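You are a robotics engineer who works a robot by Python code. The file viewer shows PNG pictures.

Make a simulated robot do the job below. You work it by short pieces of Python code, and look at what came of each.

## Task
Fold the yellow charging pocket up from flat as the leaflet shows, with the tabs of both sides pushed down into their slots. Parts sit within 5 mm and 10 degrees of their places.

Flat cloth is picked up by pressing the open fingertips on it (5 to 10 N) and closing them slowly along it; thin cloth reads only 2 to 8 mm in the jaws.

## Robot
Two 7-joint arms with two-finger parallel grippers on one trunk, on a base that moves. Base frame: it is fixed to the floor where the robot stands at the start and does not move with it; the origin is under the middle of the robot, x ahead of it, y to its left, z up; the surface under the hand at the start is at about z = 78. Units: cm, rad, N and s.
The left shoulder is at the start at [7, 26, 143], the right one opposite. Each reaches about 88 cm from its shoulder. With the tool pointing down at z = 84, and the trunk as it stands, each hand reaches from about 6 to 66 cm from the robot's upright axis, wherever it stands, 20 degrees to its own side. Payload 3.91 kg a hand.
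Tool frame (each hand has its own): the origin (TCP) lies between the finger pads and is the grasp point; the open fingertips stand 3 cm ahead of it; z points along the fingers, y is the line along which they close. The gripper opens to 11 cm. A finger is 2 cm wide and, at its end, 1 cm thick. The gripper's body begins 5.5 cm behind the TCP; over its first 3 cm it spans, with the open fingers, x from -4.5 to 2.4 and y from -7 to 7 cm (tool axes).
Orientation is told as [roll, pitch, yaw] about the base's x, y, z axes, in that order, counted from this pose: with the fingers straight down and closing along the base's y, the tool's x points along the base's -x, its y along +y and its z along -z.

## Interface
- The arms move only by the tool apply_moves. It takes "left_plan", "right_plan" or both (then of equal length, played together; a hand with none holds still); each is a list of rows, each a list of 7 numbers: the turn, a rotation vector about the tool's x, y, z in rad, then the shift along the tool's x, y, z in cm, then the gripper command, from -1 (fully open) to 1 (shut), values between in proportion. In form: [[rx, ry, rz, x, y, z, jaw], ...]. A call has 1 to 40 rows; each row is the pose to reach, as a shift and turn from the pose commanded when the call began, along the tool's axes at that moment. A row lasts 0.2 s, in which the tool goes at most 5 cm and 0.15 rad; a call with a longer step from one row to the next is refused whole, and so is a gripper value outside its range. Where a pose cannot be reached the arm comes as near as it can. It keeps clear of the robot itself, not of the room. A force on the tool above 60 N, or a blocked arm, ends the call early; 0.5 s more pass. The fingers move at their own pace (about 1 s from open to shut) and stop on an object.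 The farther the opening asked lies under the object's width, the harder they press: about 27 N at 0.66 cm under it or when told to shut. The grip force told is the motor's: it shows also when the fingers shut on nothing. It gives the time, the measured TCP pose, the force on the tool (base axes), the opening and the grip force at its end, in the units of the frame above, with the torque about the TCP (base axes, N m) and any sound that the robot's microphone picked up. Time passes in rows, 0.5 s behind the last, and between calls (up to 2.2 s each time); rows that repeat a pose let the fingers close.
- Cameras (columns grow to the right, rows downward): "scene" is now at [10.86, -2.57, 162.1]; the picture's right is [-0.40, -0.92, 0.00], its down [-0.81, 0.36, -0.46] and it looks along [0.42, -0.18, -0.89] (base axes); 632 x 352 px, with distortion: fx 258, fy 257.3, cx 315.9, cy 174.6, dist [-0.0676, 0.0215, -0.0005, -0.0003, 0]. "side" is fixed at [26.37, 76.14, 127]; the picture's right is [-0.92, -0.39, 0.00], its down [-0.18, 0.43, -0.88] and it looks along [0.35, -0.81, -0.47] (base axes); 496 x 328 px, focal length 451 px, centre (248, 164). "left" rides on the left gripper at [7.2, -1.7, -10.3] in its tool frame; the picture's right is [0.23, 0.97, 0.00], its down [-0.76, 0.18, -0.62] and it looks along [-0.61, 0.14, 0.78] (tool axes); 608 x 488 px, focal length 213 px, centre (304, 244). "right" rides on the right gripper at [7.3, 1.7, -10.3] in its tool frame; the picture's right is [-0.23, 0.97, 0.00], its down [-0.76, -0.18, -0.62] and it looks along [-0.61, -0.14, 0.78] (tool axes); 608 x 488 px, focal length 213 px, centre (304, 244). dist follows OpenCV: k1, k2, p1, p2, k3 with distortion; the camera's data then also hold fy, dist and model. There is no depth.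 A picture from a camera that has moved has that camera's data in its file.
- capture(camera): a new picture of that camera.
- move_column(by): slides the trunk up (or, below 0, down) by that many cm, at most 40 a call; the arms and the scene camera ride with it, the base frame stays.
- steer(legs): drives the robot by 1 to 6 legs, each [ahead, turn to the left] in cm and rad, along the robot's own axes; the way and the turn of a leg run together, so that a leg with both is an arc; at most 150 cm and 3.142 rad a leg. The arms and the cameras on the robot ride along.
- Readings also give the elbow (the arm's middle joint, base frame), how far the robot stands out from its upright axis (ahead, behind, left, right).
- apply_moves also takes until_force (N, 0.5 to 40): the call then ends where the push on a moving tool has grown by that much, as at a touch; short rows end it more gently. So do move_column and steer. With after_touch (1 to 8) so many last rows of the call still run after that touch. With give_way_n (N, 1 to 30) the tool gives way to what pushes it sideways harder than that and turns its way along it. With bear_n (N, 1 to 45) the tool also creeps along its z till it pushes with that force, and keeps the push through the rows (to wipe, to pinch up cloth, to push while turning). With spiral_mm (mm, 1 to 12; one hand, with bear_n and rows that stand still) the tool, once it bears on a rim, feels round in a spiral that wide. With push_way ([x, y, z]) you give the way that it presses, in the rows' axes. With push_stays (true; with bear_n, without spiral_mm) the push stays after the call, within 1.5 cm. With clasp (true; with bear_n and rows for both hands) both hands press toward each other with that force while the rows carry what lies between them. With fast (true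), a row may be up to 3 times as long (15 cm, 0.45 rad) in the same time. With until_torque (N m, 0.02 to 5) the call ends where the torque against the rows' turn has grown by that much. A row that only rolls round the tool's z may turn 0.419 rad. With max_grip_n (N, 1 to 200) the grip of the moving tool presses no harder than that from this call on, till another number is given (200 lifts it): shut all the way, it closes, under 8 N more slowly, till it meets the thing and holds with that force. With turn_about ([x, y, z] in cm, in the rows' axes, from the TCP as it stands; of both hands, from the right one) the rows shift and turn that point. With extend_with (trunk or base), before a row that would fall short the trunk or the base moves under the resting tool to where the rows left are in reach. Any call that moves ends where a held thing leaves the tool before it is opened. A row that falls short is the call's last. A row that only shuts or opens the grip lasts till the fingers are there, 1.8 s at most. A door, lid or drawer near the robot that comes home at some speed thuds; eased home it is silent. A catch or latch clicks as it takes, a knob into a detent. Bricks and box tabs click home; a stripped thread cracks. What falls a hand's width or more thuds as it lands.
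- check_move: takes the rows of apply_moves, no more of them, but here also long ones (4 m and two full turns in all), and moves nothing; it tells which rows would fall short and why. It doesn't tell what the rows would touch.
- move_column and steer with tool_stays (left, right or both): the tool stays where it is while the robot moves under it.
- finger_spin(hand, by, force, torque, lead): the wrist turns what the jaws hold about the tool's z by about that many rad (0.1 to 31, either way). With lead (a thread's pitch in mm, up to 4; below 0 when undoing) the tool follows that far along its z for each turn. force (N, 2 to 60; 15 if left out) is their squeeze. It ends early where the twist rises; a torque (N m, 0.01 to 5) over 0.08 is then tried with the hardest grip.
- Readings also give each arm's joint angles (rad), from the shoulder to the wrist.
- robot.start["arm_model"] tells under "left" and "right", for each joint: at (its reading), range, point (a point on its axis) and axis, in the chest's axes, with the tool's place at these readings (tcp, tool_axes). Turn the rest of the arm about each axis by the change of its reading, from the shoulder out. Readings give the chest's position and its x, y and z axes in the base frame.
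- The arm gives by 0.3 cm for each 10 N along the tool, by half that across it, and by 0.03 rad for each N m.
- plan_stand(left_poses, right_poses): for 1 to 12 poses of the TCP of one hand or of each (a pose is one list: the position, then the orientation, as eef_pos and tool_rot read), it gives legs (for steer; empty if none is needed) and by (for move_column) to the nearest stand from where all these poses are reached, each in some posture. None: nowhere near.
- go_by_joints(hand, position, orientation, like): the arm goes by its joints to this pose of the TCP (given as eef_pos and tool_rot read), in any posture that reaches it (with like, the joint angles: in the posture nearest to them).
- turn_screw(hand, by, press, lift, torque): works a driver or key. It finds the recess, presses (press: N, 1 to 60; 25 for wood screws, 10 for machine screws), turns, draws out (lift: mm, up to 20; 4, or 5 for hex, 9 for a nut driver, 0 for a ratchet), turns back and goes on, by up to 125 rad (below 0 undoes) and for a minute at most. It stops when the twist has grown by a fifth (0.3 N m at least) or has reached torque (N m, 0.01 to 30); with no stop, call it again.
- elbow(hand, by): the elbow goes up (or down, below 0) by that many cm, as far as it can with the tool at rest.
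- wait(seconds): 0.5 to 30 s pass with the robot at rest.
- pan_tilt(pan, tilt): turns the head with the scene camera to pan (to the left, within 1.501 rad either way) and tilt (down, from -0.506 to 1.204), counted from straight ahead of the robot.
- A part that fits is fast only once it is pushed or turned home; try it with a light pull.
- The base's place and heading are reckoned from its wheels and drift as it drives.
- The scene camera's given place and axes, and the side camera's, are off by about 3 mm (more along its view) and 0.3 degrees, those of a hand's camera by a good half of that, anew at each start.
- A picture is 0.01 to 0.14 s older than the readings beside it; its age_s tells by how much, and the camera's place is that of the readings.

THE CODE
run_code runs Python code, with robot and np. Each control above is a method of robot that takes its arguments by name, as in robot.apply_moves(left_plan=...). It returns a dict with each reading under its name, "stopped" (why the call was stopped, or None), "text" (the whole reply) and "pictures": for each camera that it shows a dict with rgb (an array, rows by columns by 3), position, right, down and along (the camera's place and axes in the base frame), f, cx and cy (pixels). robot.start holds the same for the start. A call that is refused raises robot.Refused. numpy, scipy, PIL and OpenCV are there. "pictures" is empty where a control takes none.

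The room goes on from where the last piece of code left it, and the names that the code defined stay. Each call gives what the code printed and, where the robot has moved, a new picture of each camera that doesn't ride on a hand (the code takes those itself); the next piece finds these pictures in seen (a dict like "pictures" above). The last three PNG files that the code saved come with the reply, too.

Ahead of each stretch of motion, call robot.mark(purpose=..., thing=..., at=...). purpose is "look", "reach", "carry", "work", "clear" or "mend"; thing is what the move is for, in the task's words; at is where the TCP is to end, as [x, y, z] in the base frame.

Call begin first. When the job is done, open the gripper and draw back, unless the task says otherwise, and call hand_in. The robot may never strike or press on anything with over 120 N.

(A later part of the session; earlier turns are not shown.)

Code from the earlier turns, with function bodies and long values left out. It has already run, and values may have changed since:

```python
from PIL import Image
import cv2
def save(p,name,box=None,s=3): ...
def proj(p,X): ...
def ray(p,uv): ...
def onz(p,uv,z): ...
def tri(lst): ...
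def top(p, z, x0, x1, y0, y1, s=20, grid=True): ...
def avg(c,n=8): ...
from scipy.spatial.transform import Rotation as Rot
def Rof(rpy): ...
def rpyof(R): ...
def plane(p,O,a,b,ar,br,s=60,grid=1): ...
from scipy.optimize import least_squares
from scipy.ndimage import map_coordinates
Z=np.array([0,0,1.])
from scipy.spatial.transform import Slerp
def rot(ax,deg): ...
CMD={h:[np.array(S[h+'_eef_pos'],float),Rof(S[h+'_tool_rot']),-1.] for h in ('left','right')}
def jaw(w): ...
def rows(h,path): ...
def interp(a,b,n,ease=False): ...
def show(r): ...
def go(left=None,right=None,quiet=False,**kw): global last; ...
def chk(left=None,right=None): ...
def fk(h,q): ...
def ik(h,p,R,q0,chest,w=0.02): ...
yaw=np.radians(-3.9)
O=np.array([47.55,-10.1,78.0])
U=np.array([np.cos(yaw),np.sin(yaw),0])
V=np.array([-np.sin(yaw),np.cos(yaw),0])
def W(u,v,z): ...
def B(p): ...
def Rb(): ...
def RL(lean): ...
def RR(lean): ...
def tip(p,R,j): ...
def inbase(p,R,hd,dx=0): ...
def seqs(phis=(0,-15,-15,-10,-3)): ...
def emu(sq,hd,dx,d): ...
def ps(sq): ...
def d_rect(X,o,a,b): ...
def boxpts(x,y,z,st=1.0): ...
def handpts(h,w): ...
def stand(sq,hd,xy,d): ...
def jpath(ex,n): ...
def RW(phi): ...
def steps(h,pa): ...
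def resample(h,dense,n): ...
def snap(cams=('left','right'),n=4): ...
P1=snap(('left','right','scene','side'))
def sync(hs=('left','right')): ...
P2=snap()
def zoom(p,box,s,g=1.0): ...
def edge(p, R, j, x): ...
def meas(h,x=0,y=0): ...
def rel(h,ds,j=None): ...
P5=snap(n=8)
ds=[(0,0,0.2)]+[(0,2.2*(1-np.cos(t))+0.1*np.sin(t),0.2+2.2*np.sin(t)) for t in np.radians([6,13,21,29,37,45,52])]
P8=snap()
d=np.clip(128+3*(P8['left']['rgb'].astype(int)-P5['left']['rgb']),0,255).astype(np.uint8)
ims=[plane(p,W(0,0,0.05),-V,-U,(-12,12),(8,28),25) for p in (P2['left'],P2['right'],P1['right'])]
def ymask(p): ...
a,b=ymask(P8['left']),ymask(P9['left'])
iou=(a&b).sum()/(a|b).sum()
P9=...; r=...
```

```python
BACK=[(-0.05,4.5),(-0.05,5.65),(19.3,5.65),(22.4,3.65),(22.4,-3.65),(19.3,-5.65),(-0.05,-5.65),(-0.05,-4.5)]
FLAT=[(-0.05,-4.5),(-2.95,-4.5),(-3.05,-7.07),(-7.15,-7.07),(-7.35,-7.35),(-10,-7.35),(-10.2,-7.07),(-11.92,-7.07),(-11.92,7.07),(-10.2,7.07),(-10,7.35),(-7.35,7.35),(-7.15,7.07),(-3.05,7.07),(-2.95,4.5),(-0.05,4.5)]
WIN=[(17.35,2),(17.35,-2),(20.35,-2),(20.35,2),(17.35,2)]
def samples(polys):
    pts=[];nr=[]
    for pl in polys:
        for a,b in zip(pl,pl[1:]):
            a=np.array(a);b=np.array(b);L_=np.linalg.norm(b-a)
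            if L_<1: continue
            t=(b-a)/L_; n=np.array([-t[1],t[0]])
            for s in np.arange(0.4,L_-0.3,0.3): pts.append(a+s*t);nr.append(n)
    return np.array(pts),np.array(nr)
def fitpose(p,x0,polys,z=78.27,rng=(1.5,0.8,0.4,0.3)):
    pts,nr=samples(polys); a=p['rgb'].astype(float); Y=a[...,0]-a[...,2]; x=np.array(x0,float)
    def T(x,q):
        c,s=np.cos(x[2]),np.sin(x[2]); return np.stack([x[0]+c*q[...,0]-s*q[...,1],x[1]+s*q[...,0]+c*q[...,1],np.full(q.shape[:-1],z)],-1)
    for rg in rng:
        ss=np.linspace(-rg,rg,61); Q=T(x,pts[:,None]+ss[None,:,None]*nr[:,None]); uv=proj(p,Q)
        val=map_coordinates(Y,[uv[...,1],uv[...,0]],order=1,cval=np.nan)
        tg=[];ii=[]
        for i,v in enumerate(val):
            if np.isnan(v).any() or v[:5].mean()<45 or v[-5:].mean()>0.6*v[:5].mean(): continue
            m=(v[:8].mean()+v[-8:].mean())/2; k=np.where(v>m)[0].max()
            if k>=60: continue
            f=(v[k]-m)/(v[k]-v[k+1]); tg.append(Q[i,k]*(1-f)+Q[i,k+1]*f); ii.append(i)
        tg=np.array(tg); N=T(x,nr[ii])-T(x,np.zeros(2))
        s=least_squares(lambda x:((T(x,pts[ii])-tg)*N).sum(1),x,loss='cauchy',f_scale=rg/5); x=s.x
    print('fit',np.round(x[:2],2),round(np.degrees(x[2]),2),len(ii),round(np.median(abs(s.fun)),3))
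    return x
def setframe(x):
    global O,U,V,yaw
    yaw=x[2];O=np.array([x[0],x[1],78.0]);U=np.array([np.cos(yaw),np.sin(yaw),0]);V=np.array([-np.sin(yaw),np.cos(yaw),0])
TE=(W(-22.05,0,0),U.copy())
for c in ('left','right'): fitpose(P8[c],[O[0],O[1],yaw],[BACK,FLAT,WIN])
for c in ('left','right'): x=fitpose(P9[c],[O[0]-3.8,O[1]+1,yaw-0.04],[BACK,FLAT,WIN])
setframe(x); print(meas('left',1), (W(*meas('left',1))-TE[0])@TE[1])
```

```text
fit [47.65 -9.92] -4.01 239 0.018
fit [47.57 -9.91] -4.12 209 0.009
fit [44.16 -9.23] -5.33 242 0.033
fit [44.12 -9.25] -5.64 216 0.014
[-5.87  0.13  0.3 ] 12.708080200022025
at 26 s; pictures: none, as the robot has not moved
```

```python
r=robot.steer(legs=[[-11.5,0]]); last=r; show(r); print(r['robot x, y, heading'])
P10=snap(); sync()
print([l for l in r['text'].split('\n') if 'press' in l])
for c in ('left','right'): x=fitpose(P10[c],[O[0]-10.8,O[1]+2.7,yaw-0.05],[BACK,FLAT,WIN])
setframe(x); print(meas('left',1), meas('right',-1),(W(*meas('left',1))-TE[0])@TE[1])
print('table edge u at v=-7,0,7',[round(-((W(0,v,0)-TE[0])@TE[1])/(U@TE[1]),2) for v in (-7,0,7)])
Image.fromarray(np.hstack([zoom(P10['left'],(100,0,560,300),2,1.3),zoom(P10['right'],(80,0,540,300),2,1.3)])).save('h.png')
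Image.fromarray(np.hstack([plane(p,W(0,0,0.2),-V,-U,(-12,12),(-9,14),30) for p in (P10['left'],P10['right'])])).save('t.png')
```

```text
t 27.9 stopped None
  left [27.47, -4.98, 81.31] [0.007, -0.584, -1.636] F [0.6, 1.4, 3.9] T [0.05, -0.02, 0.02] w 0.0 g 21.4 q [0.485, 0.415, -1.199, 1.73, -0.785, -0.646, 0.74] el [26.02, 34.03, 103.7]
  right [27.13, -11.73, 82.81] [0.001, 0.019, 1.504] F [0.1, 0.7, -0.1] T [0.01, -0.03, -0.01] w 0.03 g 21.2 q [1.23, 0.04, -2.096, 1.637, -1.075, -0.375, 1.401] el [26.47, -31.83, 120.9]
  | trunk travel left (down, up): [-85.9, 8.1]
  | chest position: [-7.98, 3.06, 134.86]
[-8.05, 3.22, -0.264]
[]
fit [33.88 -7.88] -6.48 95 0.009
fit [33.6  -7.71] -6.28 86 0.006
[-6.33  1.23  0.26] [-6.03 -3.76  1.79] 1.6945761680160245
table edge u at v=-7,0,7 [np.float64(-7.68), np.float64(-7.97), np.float64(-8.27)]
at 28 s; pictures: scene, side, h.png, t.png
```

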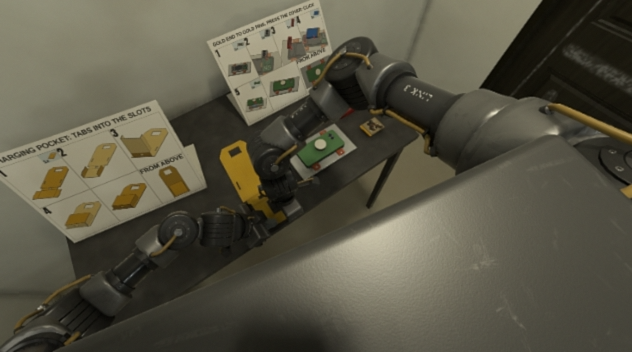

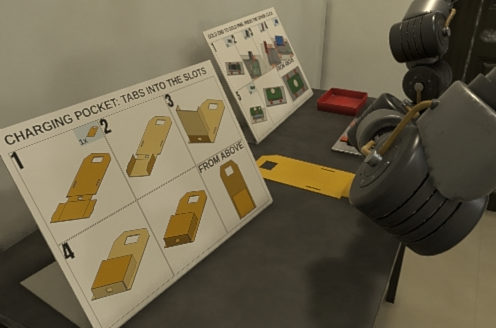

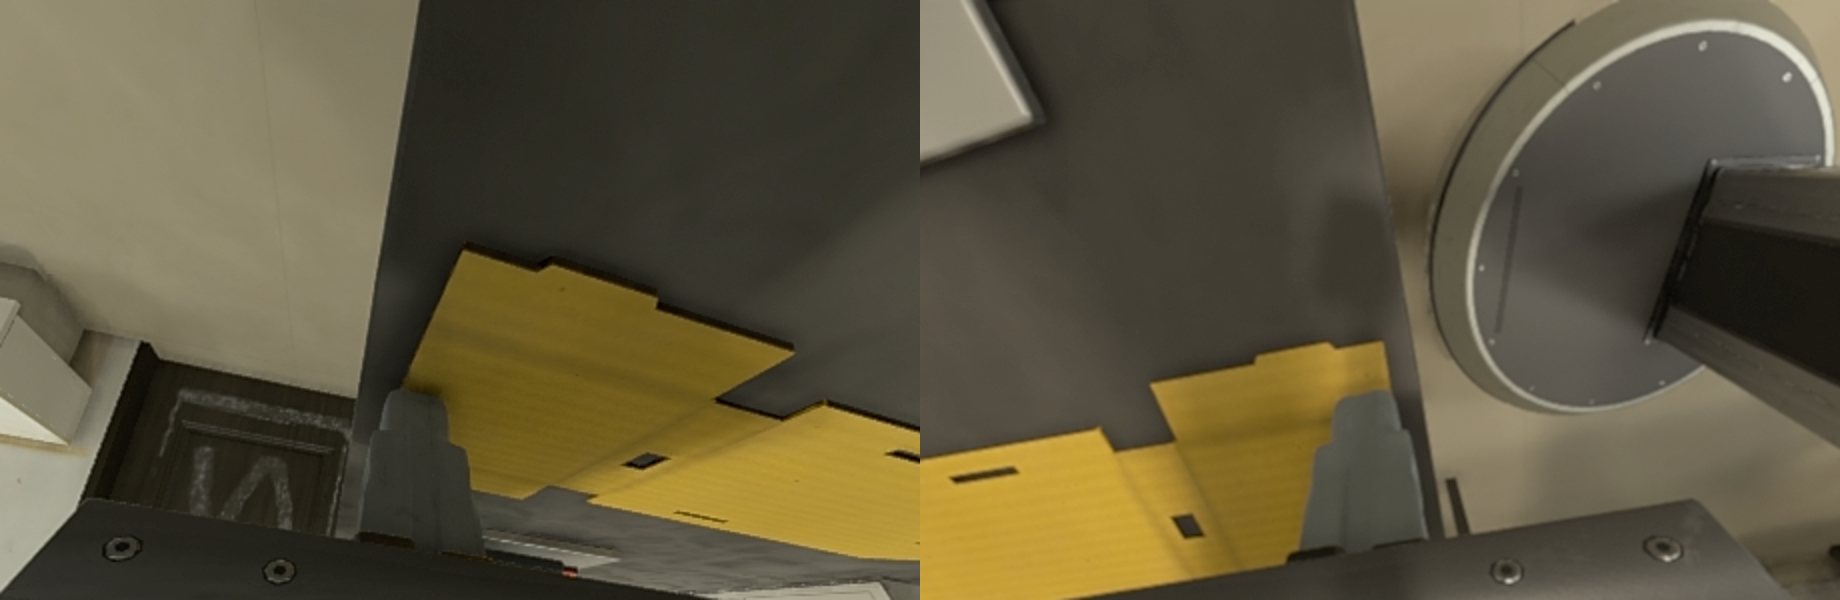

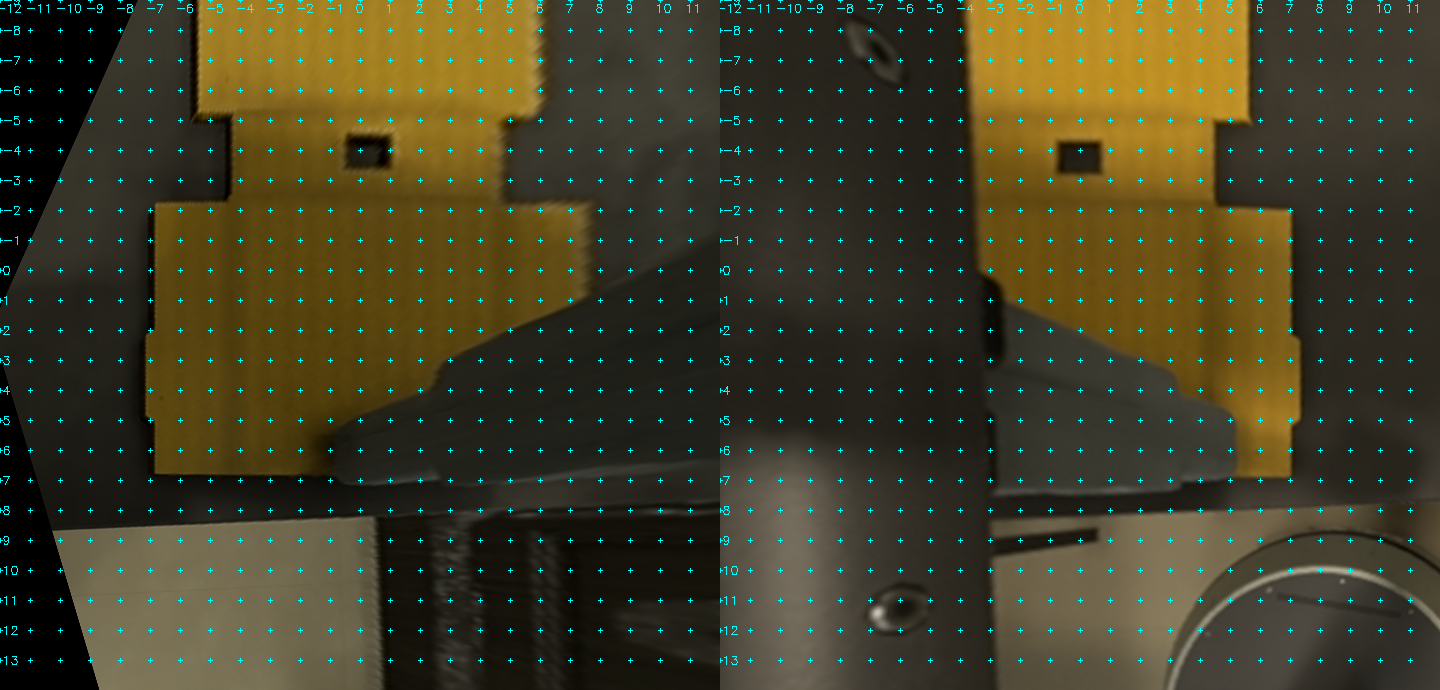

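```python
xs=[fitpose(P10[c],[*W(5.1,0,0)[:2],yaw],[BACK,FLAT,WIN]) for c in ('left','right')]
setframe(np.mean(xs,0))
print('table edge u at v=-7,0,7',[round(-((W(0,v,0)-TE[0])@TE[1])/(U@TE[1]),2) for v in (-7,0,7)])
from scipy.interpolate import PchipInterpolator
def spline(h,keys,ts,start=None):
    ks=[start or CMD[h]]+keys; ts=[0]+list(ts)
    f=PchipInterpolator(ts,np.array([np.r_[B(k[0]+3*k[1][:,2]),k[2]] for k in ks])); sl=Slerp(ts,Rot.from_matrix([k[1] for k in ks]))
    out=[]
    for t in range(1,ts[-1]+1):
        x=f(t);R=sl(t).as_matrix(); out.append([W(*x[:3])-3*R[:,2],R,float(np.clip(x[3],-1,1))])
    return out
CMD['left'][0]=CMD['left'][0]-0.1*Z
pl=spline('left',[tip(W(-10.5,1.2,2.0),RL(28),1),tip(W(-2.2,6.5,1.4),RL(2),1),tip(W(-1.5,6.85,0.3),RL(0),1)],[2,7,9])
pr=spline('right',[tip(W(-2.2,-6.7,1.4),RR(0),1),tip(W(-1.5,-6.85,0.3),RR(0),1)],[7,9])
print(steps('left',pl),steps('right',pr))
t=robot.check_move(left_plan=rows('left',pl+[tip(W(-8,6.85,0.1),RL(0),1)]),right_plan=rows('right',pr+[tip(W(-8,-6.85,0.1),RR(0),1)]))['text'];print(t)
if t.startswith('every'):
    robot.mark(purpose='mend',thing='charging pocket: notches behind its side flaps',at=[float(x) for x in pl[-1][0]])
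    r=go(pl,pr); print(meas('left'),meas('right'))
    P11=snap()
    Image.fromarray(np.hstack([plane(p,W(0,0,0.2),-V,-U,(-12,12),(-5,16),30) for p in (P11['left'],P11['right'])])).save('t.png')
```

```text
fit [38.67 -8.42] -6.33 192 0.018
fit [38.58 -8.26] -6.32 191 0.01
table edge u at v=-7,0,7 [np.float64(-12.74), np.float64(-13.04), np.float64(-13.33)]
(np.float64(2.4488267604301743), 0.09075712110370525) (np.float64(1.9323153420682084), 0.006783093548480869)
every row is in reach
t 30.2 stopped None
  left [37.99, -1.43, 81.39] [-0.003, -0.003, -1.681] F [-0.6, -0.7, 0.6] T [0.0, 0.0, -0.02] w 0.0 g 21.1 q [0.984, 0.169, -1.571, 1.311, -1.299, -0.524, 1.22] el [36.66, 21.18, 114.05]
  right [36.5, -15.06, 81.25] [-0.001, 0.007, 1.461] F [0.0, -0.5, 0.2] T [0.02, -0.03, 0.0] w 0.03 g 21.4 q [1.237, 0.028, -2.086, 1.264, -0.986, -0.173, 1.121] el [26.8, -31.63, 121.06]
  | left joints allow a turn about the tool's z of: [4.712, -1.92]
  | right joints allow a turn about the tool's z of: [2.269, -4.363]
  | trunk travel left (down, up): [-85.9, 8.1]
  | chest position: [-7.93, 2.99, 135.01]
[-1.4   6.79  0.39] [-1.37 -6.93  0.25]
at 30 s; pictures: scene, side, t.png
```

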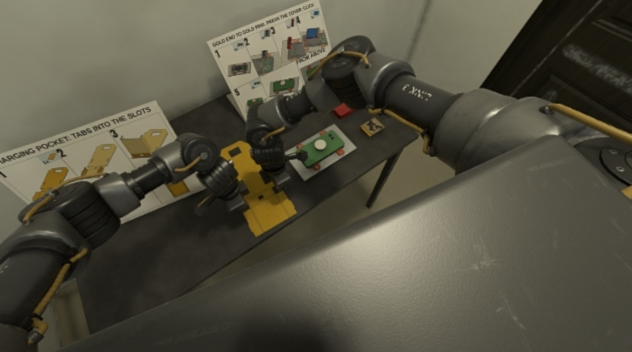

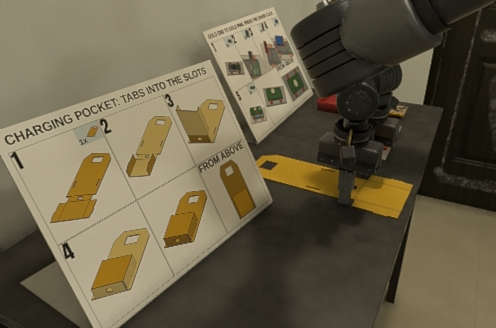

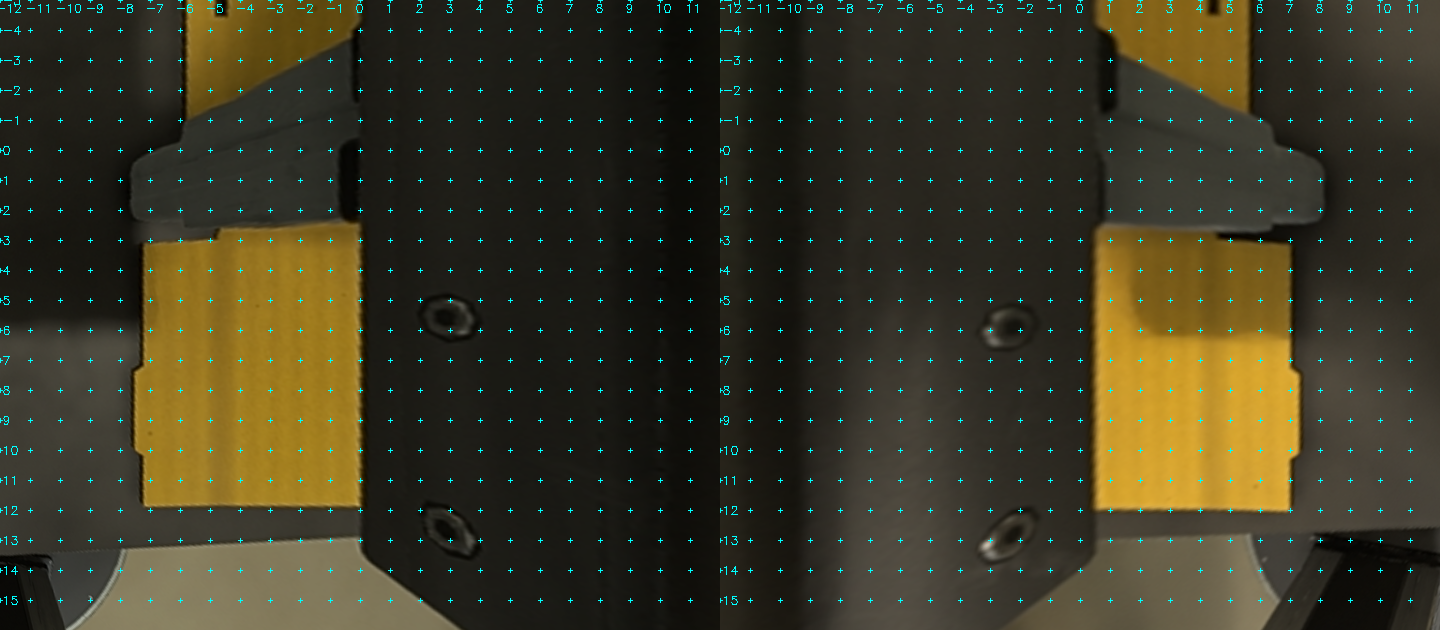

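```python
fr=[0.03,0.07,0.16,0.32,0.52,0.72,0.88,0.97,1.0]
pl=rel('left',[(-6.9*f,0,-0.26) for f in fr]); pr=rel('right',[(-6.3*f,0,-0.17) for f in fr])
robot.mark(purpose='carry',thing='charging pocket, its flaps out over the table edge',at=[float(x) for x in pl[-1][0]])
r=go(pl,pr); print(meas('left'),meas('right'))
P12=snap()
xs=[fitpose(P12[c],[*W(-5.8,0,0)[:2],yaw+0.04],[BACK,FLAT,WIN]) for c in ('left','right')]
setframe(np.mean(xs,0))
print('table edge u at v=-7,0,7',[round(-((W(0,v,0)-TE[0])@TE[1])/(U@TE[1]),2) for v in (-7,0,7)]); print(meas('left'),meas('right'))
Image.fromarray(np.hstack([plane(p,W(0,0,0.25),-V,-U,(-12,12),(-9,14),30) for p in (P12['left'],P12['right'])])).save('t.png')
```

```text
t 32.5 stopped None
  left [31.23, -0.62, 81.25] [-0.001, -0.003, -1.681] F [-0.7, -0.6, -0.4] T [0.03, 0.0, -0.01] w 0.0 g 21.3 q [1.037, 0.162, -1.798, 1.564, -1.241, -0.524, 1.525] el [37.47, 21.17, 114.88]
  right [30.15, -14.42, 81.08] [-0.003, 0.007, 1.461] F [0.2, 1.4, 1.1] T [0.0, 0.04, -0.04] w 0.03 g 21.0 q [1.22, 0.087, -2.098, 1.522, -1.005, -0.326, 1.283] el [25.59, -33.48, 120.66]
  | left joints allow a turn about the tool's z of: [4.887, -1.571]
  | right joints allow a turn about the tool's z of: [1.92, -4.538]
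  | trunk travel left (down, up): [-85.9, 8.1]
  | chest position: [-7.94, 2.96, 134.78]
[-8.2   6.85  0.25] [-7.75 -6.99  0.08]
fit [32.55 -7.58] -3.49 186 0.013
fit [32.75 -7.66] -3.6 159 0.011
table edge u at v=-7,0,7 [np.float64(-7.06), np.float64(-7.01), np.float64(-6.97)]
[-1.85  6.89  0.25] [-2.06 -6.96  0.08]
at 32 s; pictures: scene, side, t.png
```

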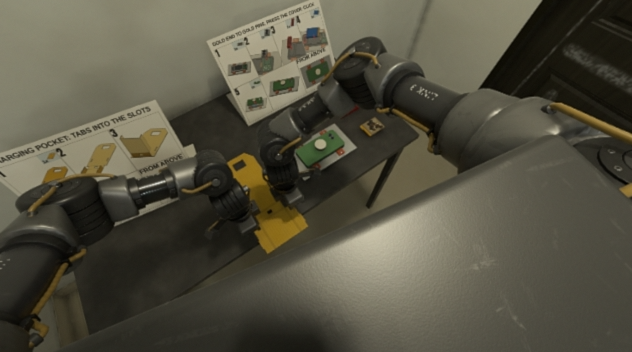

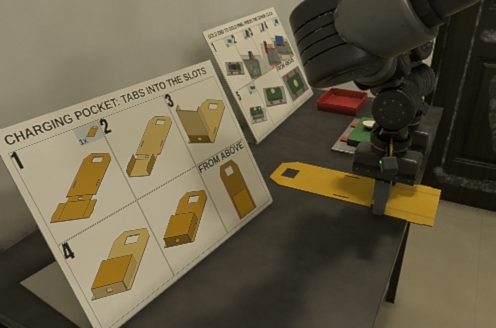

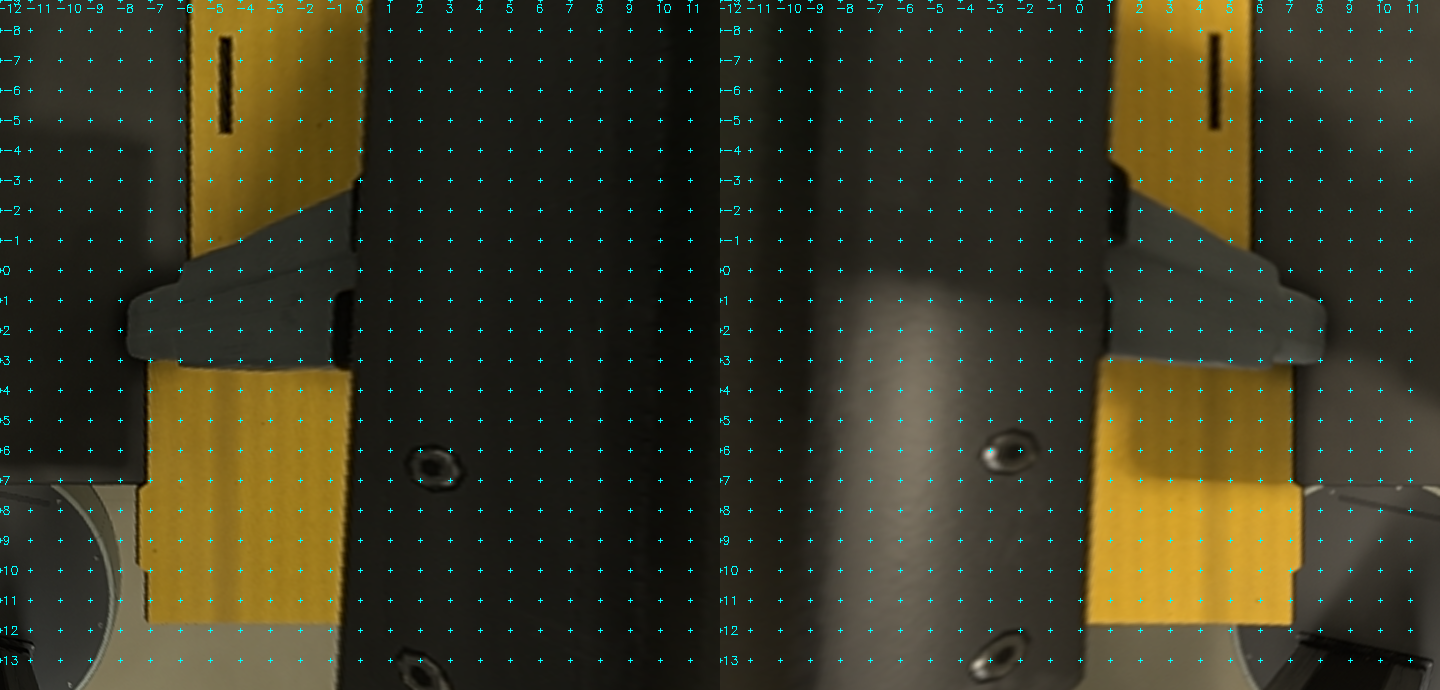

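```python
pl=spline('left',[tip(W(-1.7,6.7,1.4),RL(4),1),edge(W(-5.6,0.3,1.2),RL(32),1,1),edge(W(-5.8,0.0,0.55),RL(33),1,1)],[2,8,11])
pr=spline('right',[tip(W(-1.9,-7.8,1.0),RR(6),1),edge(W(-9.0,-8.9,2.0),RR(38),1,-1),edge(W(-9.2,-8.2,0.5),RR(40),1,-1),edge(W(-9.2,-6.6,-1.25),RR(40),1,-1)],[2,7,9,11])
def arc(h,degs,r=2.1,u=-9.2,hv=4.48,hz=0.25):
    s=-1 if h=='right' else 1; F=RR if h=='right' else RL
    return [edge(W(u,s*(hv+r*np.cos(np.radians(t))),hz+r*np.sin(np.radians(t))),F(40-7*np.clip(t/90,0,1)),1,-1) for t in degs]
print(steps('left',pl),steps('right',pr))
t=robot.check_move(left_plan=rows('left',pl+[pl[-1]]*3),right_plan=rows('right',pr+arc('right',[0,60,125])))['text'];print(t)
if t.startswith('every'):
    robot.mark(purpose='reach',thing='right side flap, from below; front panel held down',at=[float(x) for x in pr[-1][0]])
    r=go(pl,pr); print(meas('left',1),meas('right',-1))
    r=go(left=[CMD['left']]*5,bear_n=20,push_way=[float(x) for x in CMD['left'][1].T@(-Z)],push_stays=True); print(meas('left',1),meas('right',-1))
    P13=snap()
    Image.fromarray(np.hstack([zoom(P13['left'],(100,0,560,300),2,1.3),zoom(P13['right'],(80,0,540,300),2,1.3)])).save('h.png')
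```

```text
(np.float64(1.7150208634741142), 0.0814486984264022) (np.float64(2.199527740988662), 0.11170107212763722)
every row is in reach
t 35.0 stopped None
  left [27.13, -6.61, 81.65] [-0.006, -0.572, -1.63] F [-1.0, 0.6, 0.2] T [0.0, 0.0, 0.02] w 0.0 g 21.0 q [0.819, 0.391, -1.709, 1.742, -0.539, -0.56, 1.035] el [34.09, 30.71, 109.54]
  right [22.92, -16.46, 78.23] [-0.006, -0.695, 1.513] F [0.7, 0.8, -1.0] T [0.0, 0.02, 0.0] w 0.03 g 20.9 q [0.972, 0.571, -2.047, 1.627, -0.307, 0.009, 0.623] el [13.1, -48.13, 114.77]
  | left joints allow a turn about the tool's z of: [4.363, -2.793]
  | right joints allow a turn about the tool's z of: [2.618, -3.84]
  | trunk travel left (down, up): [-85.9, 8.1]
  | chest position: [-7.91, 3.12, 134.8]
[-5.58 -0.12  0.59] [-9.15 -6.74 -1.43]
t 36.2 stopped None
  left [27.08, -6.61, 81.3] [-0.004, -0.583, -1.629] F [1.0, 4.2, 19.6] T [-0.02, -0.05, 0.04] w 0.0 g 21.2 q [0.806, 0.393, -1.707, 1.726, -0.517, -0.548, 1.011] el [33.55, 30.83, 109.63]
  right [22.83, -16.51, 78.36] [0.002, -0.699, 1.511] F [0.6, -0.8, 0.2] T [0.03, 0.01, 0.02] w 0.03 g 21.8 q [0.97, 0.569, -2.047, 1.62, -0.311, 0.019, 0.628] el [13.1, -48.03, 114.89]
  | left_mean force: [0.15, 3.28, 15.06]
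  | right_mean force: [0.0, 0.09, -0.01]
  | left joints allow a turn about the tool's z of: [4.363, -2.967]
  | trunk travel left (down, up): [-85.9, 8.1]
  | chest position: [-8.02, 3.12, 134.87]
[-5.63 -0.15  0.25] [-9.26 -6.78 -1.29]
at 36 s; pictures: scene, side, h.png
```

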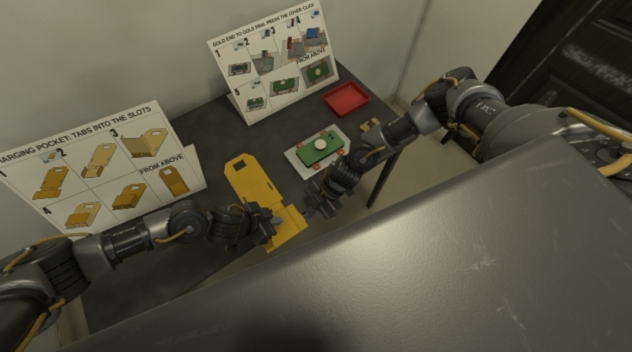

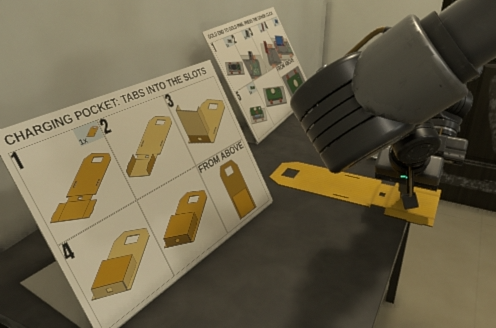

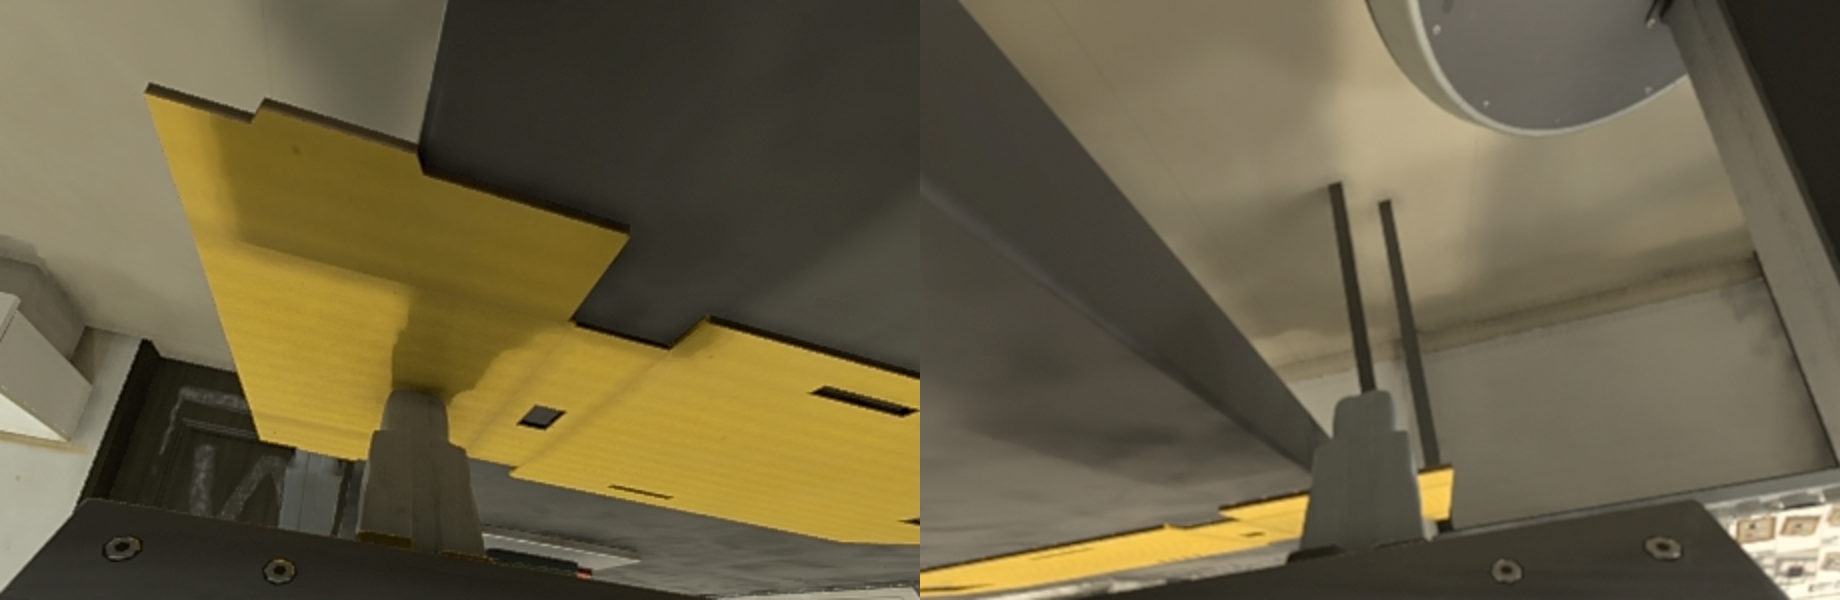

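```python
pr=arc('right',[-22,-10,2,14,26,38,50,60,60,60])
robot.mark(purpose='work',thing='right side flap',at=[float(x) for x in arc('right',[110])[0][0]])
r=go(right=pr); print(meas('left',1),meas('right',-1))
def both(n=4,g=1.3):
    p=snap(n=n); Image.fromarray(np.hstack([zoom(p['left'],(100,0,560,300),2,g),zoom(p['right'],(80,0,540,300),2,g)])).save('h.png'); return p
P14=both()
```

```text
t 38.4 stopped None
  left [27.08, -6.61, 81.3] [-0.004, -0.581, -1.629] F [0.2, 4.6, 18.8] T [-0.02, 0.02, 0.0] w 0.0 g 21.2 q [0.808, 0.393, -1.707, 1.728, -0.518, -0.548, 1.012] el [33.55, 30.83, 109.63]
  right [22.86, -15.33, 81.8] [0.001, -0.613, 1.508] F [-0.3, -2.5, -2.4] T [-0.08, -0.01, -0.02] w 0.03 g 21.5 q [1.049, 0.565, -2.03, 1.777, -0.419, -0.147, 0.742] el [14.53, -48.63, 116.65]
  | left_mean force: [0.31, 4.87, 19.79]
  | right_mean force: [-0.59, -2.51, -1.79]
  | right joints allow a turn about the tool's z of: [2.443, -3.84]
  | trunk travel left (down, up): [-85.9, 8.1]
  | chest position: [-8.0, 3.07, 134.87]
[-5.63 -0.15  0.24] [-9.29 -5.76  1.92]
at 38 s; pictures: scene, side, h.png
```

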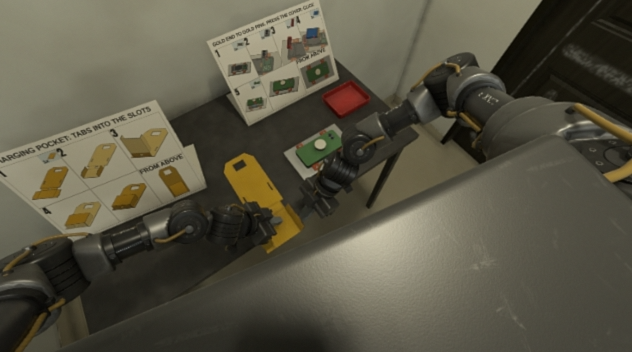

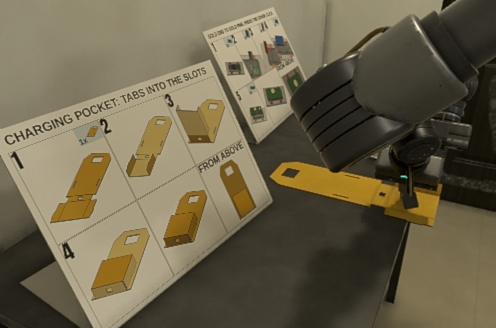

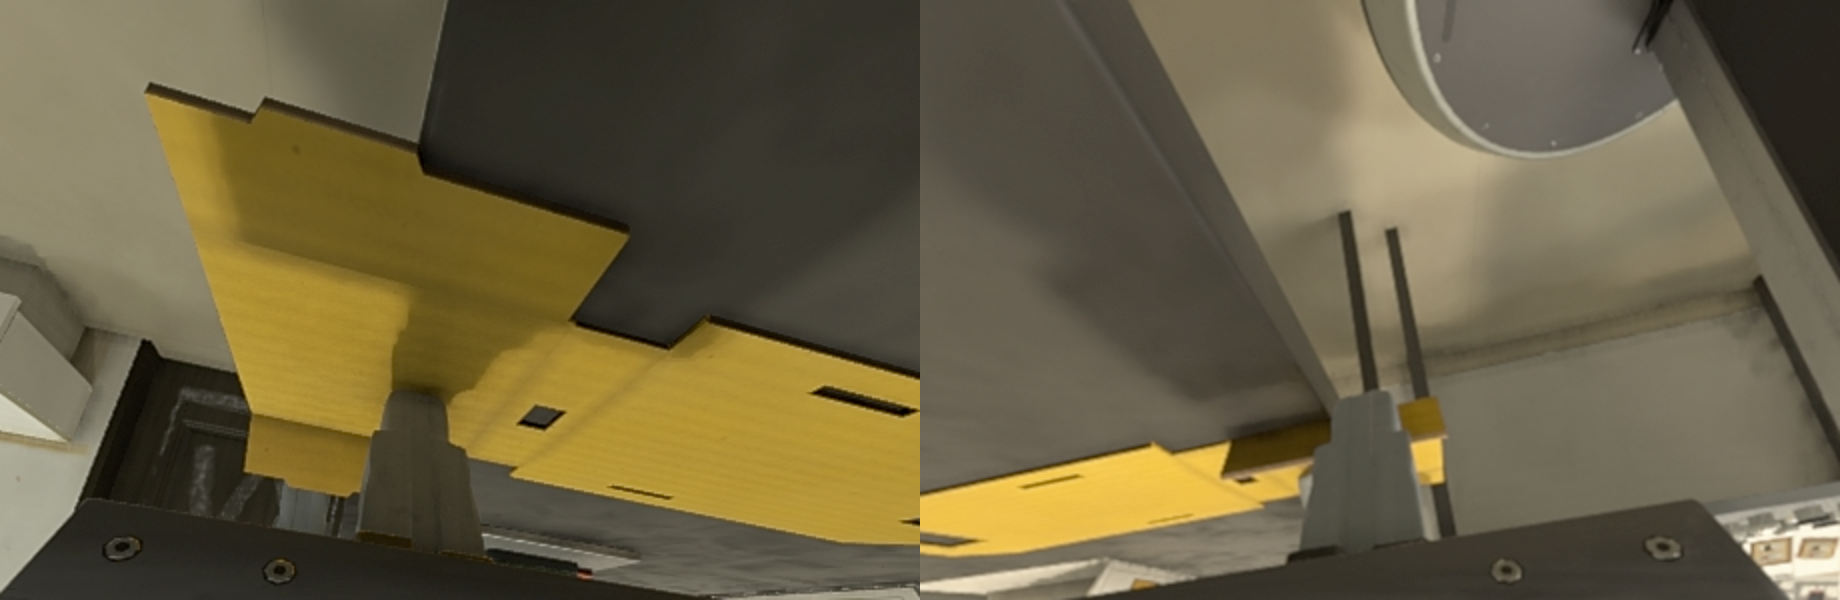

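```python
r=go(right=arc('right',[74,88,102,113,120,120])); print(meas('left',1),meas('right',-1))
P15=snap()
r=go(right=arc('right',[108,92,76,64])); print(meas('left',1),meas('right',-1))
P16=snap()
TH=0.2; ZT=0.07; HV=4.48; LB_=2.8; LF=9.12
def model(A=0,Bn=0,sl=0,sr=0,hz=0.1):
    # returns dict name-> (top/inner face pts, outer face pts) in blank coords; hinge hz above the underside
    out={}
    def faces(poly,f): return [np.array([f(np.array([u,v,z])) for u,v in poly]) for z in (TH,0)]
    def hinge(p,o,ax,deg): return o+rot(ax,deg)@(p-o)
    z0=np.array([0,0,ZT])
    fA=lambda p: hinge(p,np.array([0,0,hz]),[0,1,0],A)+z0
    fB=lambda p: fA(hinge(p,np.array([-LB_,0,hz]),[0,1,0],Bn))
    out['back']=faces(BACK,lambda p:p+z0)
    for s in (1,-1): out['slot%d'%s]=faces([(4.55,s*4.28),(7.75,s*4.28),(7.75,s*4.68),(4.55,s*4.68)],lambda p:p+z0)[:1]
    out['bottom']=faces([(0,4.5),(0,-4.5),(-LB_,-4.5),(-LB_,4.5)],fA)
    out['front']=faces([(-LB_,HV),(-LB_,-HV),(-11.92,-HV),(-11.92,HV)],fB)
    for s,a,n in ((1,sl,'L'),(-1,sr,'R')):
        out[n]=faces([(u,s*v) for u,v in [(-2.95,HV),(-3.05,7.07),(-7.15,7.07),(-7.35,7.35),(-10,7.35),(-10.2,7.07),(-11.92,7.07),(-11.92,HV)]],lambda p: fB(hinge(p,np.array([0,s*HV,hz]),[1,0,0],s*a)))
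    return out
def over(p,box,s,mods,g=1.5,flip=True):
    im=zoom(p,box,s,g).copy()
    for m,col in zip(mods,[(255,0,0),(0,255,0),(0,120,255),(255,0,255)]):
        for k,fs in m.items():
            for f in fs:
                X=np.array([W(*q) for q in f])
                if ((X-p['position'])@p['along']).min()<0.5: continue
                uv=(proj(p,X)-box[:2])*s
                cv2.polylines(im,[np.round(uv*8).astype(np.int32)],True,col,1,cv2.LINE_AA,3)
    return im[::-1,::-1] if flip else im
def only(m,*ks): return {k:m[k] for k in ks}
ims=[]
for p in (P15,P16):
    ms=[model(sr=70)]+[{'R':model(sr=a)['R'][1:]} for a in (90,110)]
    ims.append(np.hstack([over(p['left'],(200,190,300,270),7,ms),over(p['right'],(190,160,360,240),7,ms)]))
Image.fromarray(np.vstack(ims)).save('h.png')
```

```text
t 39.7 stopped None
  left [27.08, -6.61, 81.3] [-0.004, -0.581, -1.629] F [-0.4, 4.0, 19.2] T [0.01, 0.04, 0.01] w 0.0 g 21.6 q [0.808, 0.393, -1.707, 1.728, -0.518, -0.548, 1.012] el [33.55, 30.83, 109.63]
  right [23.07, -13.09, 82.12] [-0.002, -0.578, 1.509] F [-1.0, -1.8, 2.7] T [0.0, 0.03, 0.04] w 0.03 g 21.1 q [1.065, 0.499, -2.044, 1.791, -0.442, -0.216, 0.81] el [16.62, -46.51, 116.85]
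  | right joints allow a turn about the tool's z of: [2.443, -4.014]
  | trunk travel left (down, up): [-85.9, 8.1]
  | chest position: [-8.03, 3.09, 134.85]
[-5.63 -0.15  0.24] [-9.21 -3.58  2.15]
t 41.5 stopped None
  left [27.08, -6.61, 81.3] [-0.004, -0.581, -1.629] F [0.0, 4.0, 18.8] T [-0.03, -0.01, -0.02] w 0.0 g 21.0 q [0.808, 0.393, -1.707, 1.728, -0.518, -0.548, 1.012] el [33.55, 30.83, 109.63]
  right [23.06, -15.21, 82.02] [0.003, -0.607, 1.505] F [0.5, -0.1, -0.3] T [0.01, -0.01, 0.03] w 0.03 g 21.3 q [1.061, 0.555, -2.044, 1.78, -0.417, -0.154, 0.759] el [15.27, -48.32, 117.28]
  | right joints allow a turn about the tool's z of: [2.443, -3.84]
  | trunk travel left (down, up): [-85.9, 8.1]
  | chest position: [-8.0, 3.11, 134.84]
[-5.63 -0.15  0.24] [-9.1  -5.64  2.13]
at 42 s; pictures: scene, side, h.png
```

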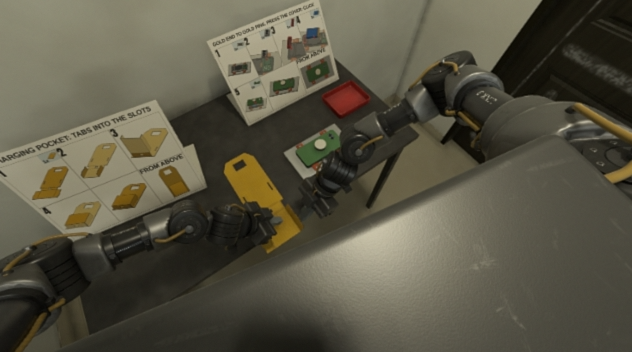

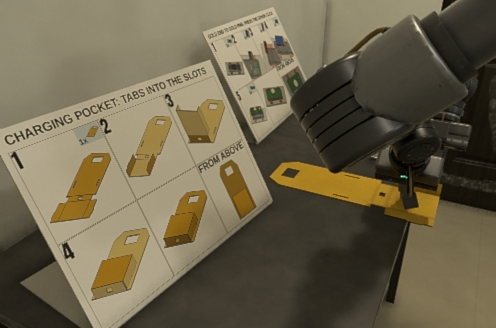

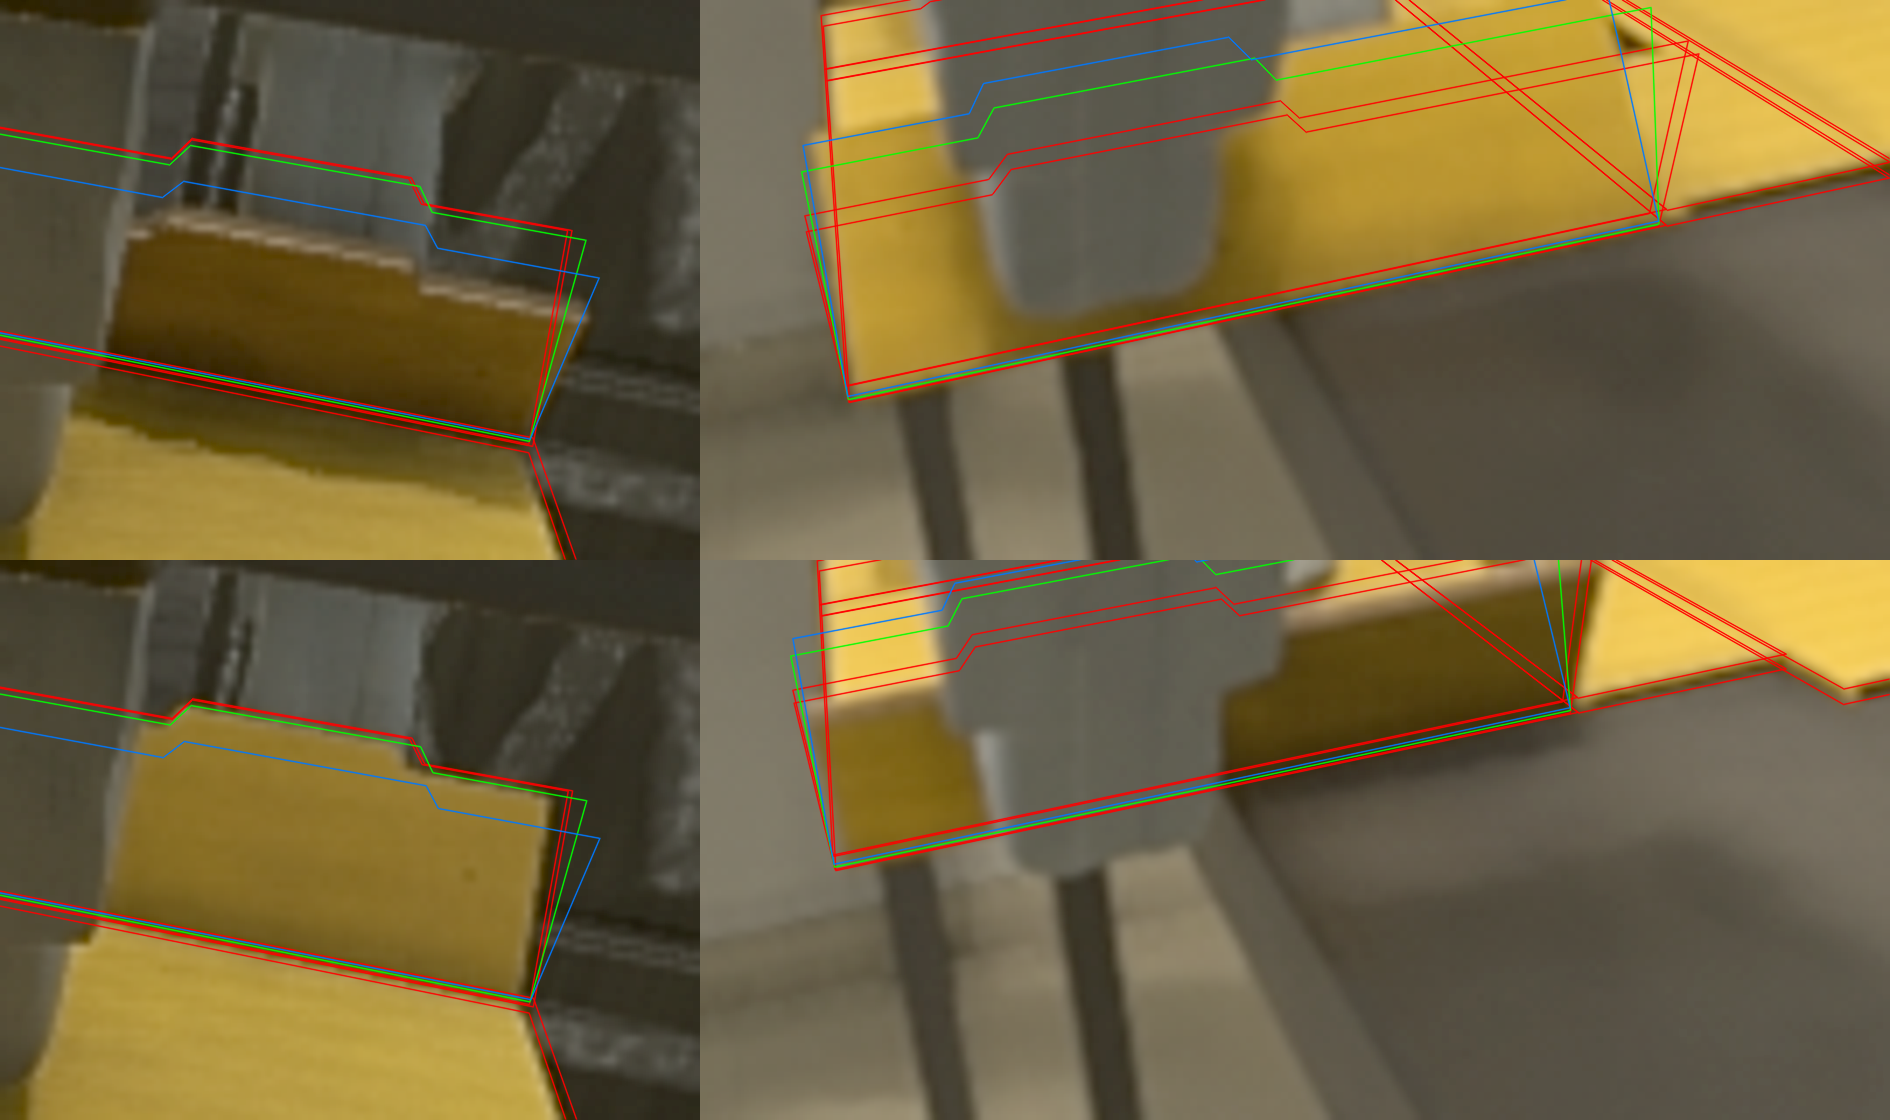

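```python
def arc(h,degs,r=2.1,u=-9.2,hv=4.48,hz=0.25):
    s=-1 if h=='right' else 1; F=RR if h=='right' else RL
    return [edge(W(u,s*(hv+r*np.cos(np.radians(t))),hz+r*np.sin(np.radians(t))),F(np.interp(t,[0,90,142],[40,33,25])),1,-1) for t in degs]
pr=arc('right',[84,104,120,133,141,141,141])
t=robot.check_move(right_plan=rows('right',pr))['text']; print(t)
assert t.startswith('every')
r=go(right=pr); print(meas('left',1),meas('right',-1))
P17=snap()
pr=arc('right',[128,110,92,76])
r=go(right=pr); print(meas('left',1),meas('right',-1))
P18=snap()
ims=[]
for p,aa in ((P17,(130,140,150)),(P18,(70,80,90))):
    ms=[only(model(sr=aa[0]),'back','front')]; ms[0]['R']=model(sr=aa[0])['R'][1:]
    ms+=[{'R':model(sr=a)['R'][1:]} for a in aa[1:]]
    ims.append(np.hstack([over(p['left'],(200,180,300,270),7,ms),over(p['right'],(190,160,360,250),7,ms)]))
Image.fromarray(np.vstack(ims)).save('h.png')
```

```text
every row is in reach
t 43.0 stopped None
  left [27.08, -6.62, 81.3] [-0.004, -0.581, -1.629] F [0.3, 4.8, 19.5] T [-0.01, -0.02, 0.06] w 0.0 g 21.6 q [0.808, 0.393, -1.707, 1.728, -0.518, -0.548, 1.011] el [33.55, 30.83, 109.63]
  right [23.32, -12.12, 81.87] [-0.005, -0.437, 1.507] F [-0.9, -1.4, 2.6] T [0.02, -0.02, -0.02] w 0.03 g 21.3 q [1.096, 0.408, -2.044, 1.806, -0.579, -0.349, 0.948] el [19.36, -44.01, 117.12]
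  | left_mean force: [0.1, 3.98, 18.94]
  | right_mean force: [-0.86, -1.85, 1.76]
  | right joints allow a turn about the tool's z of: [2.269, -4.189]
  | trunk travel left (down, up): [-85.9, 8.1]
  | chest position: [-8.02, 3.09, 134.85]
[-5.63 -0.16  0.24] [-9.01 -2.89  1.58]
t 44.1 stopped None
  left [27.08, -6.62, 81.3] [-0.004, -0.581, -1.629] F [-0.7, 4.9, 19.1] T [-0.03, 0.0, -0.03] w 0.0 g 21.8 q [0.808, 0.393, -1.707, 1.728, -0.52, -0.548, 1.012] el [33.55, 30.83, 109.63]
  right [23.1, -14.61, 82.13] [-0.002, -0.589, 1.51] F [-0.6, -0.9, 0.3] T [-0.01, -0.01, 0.02] w 0.03 g 21.4 q [1.058, 0.543, -2.026, 1.787, -0.443, -0.182, 0.771] el [15.48, -48.04, 116.97]
  | right joints allow a turn about the tool's z of: [2.443, -3.84]
  | trunk travel left (down, up): [-85.9, 8.1]
  | chest position: [-8.02, 3.07, 134.84]
[-5.63 -0.16  0.24] [-9.09 -5.07  2.19]
at 44 s; pictures: scene, side, h.png
```

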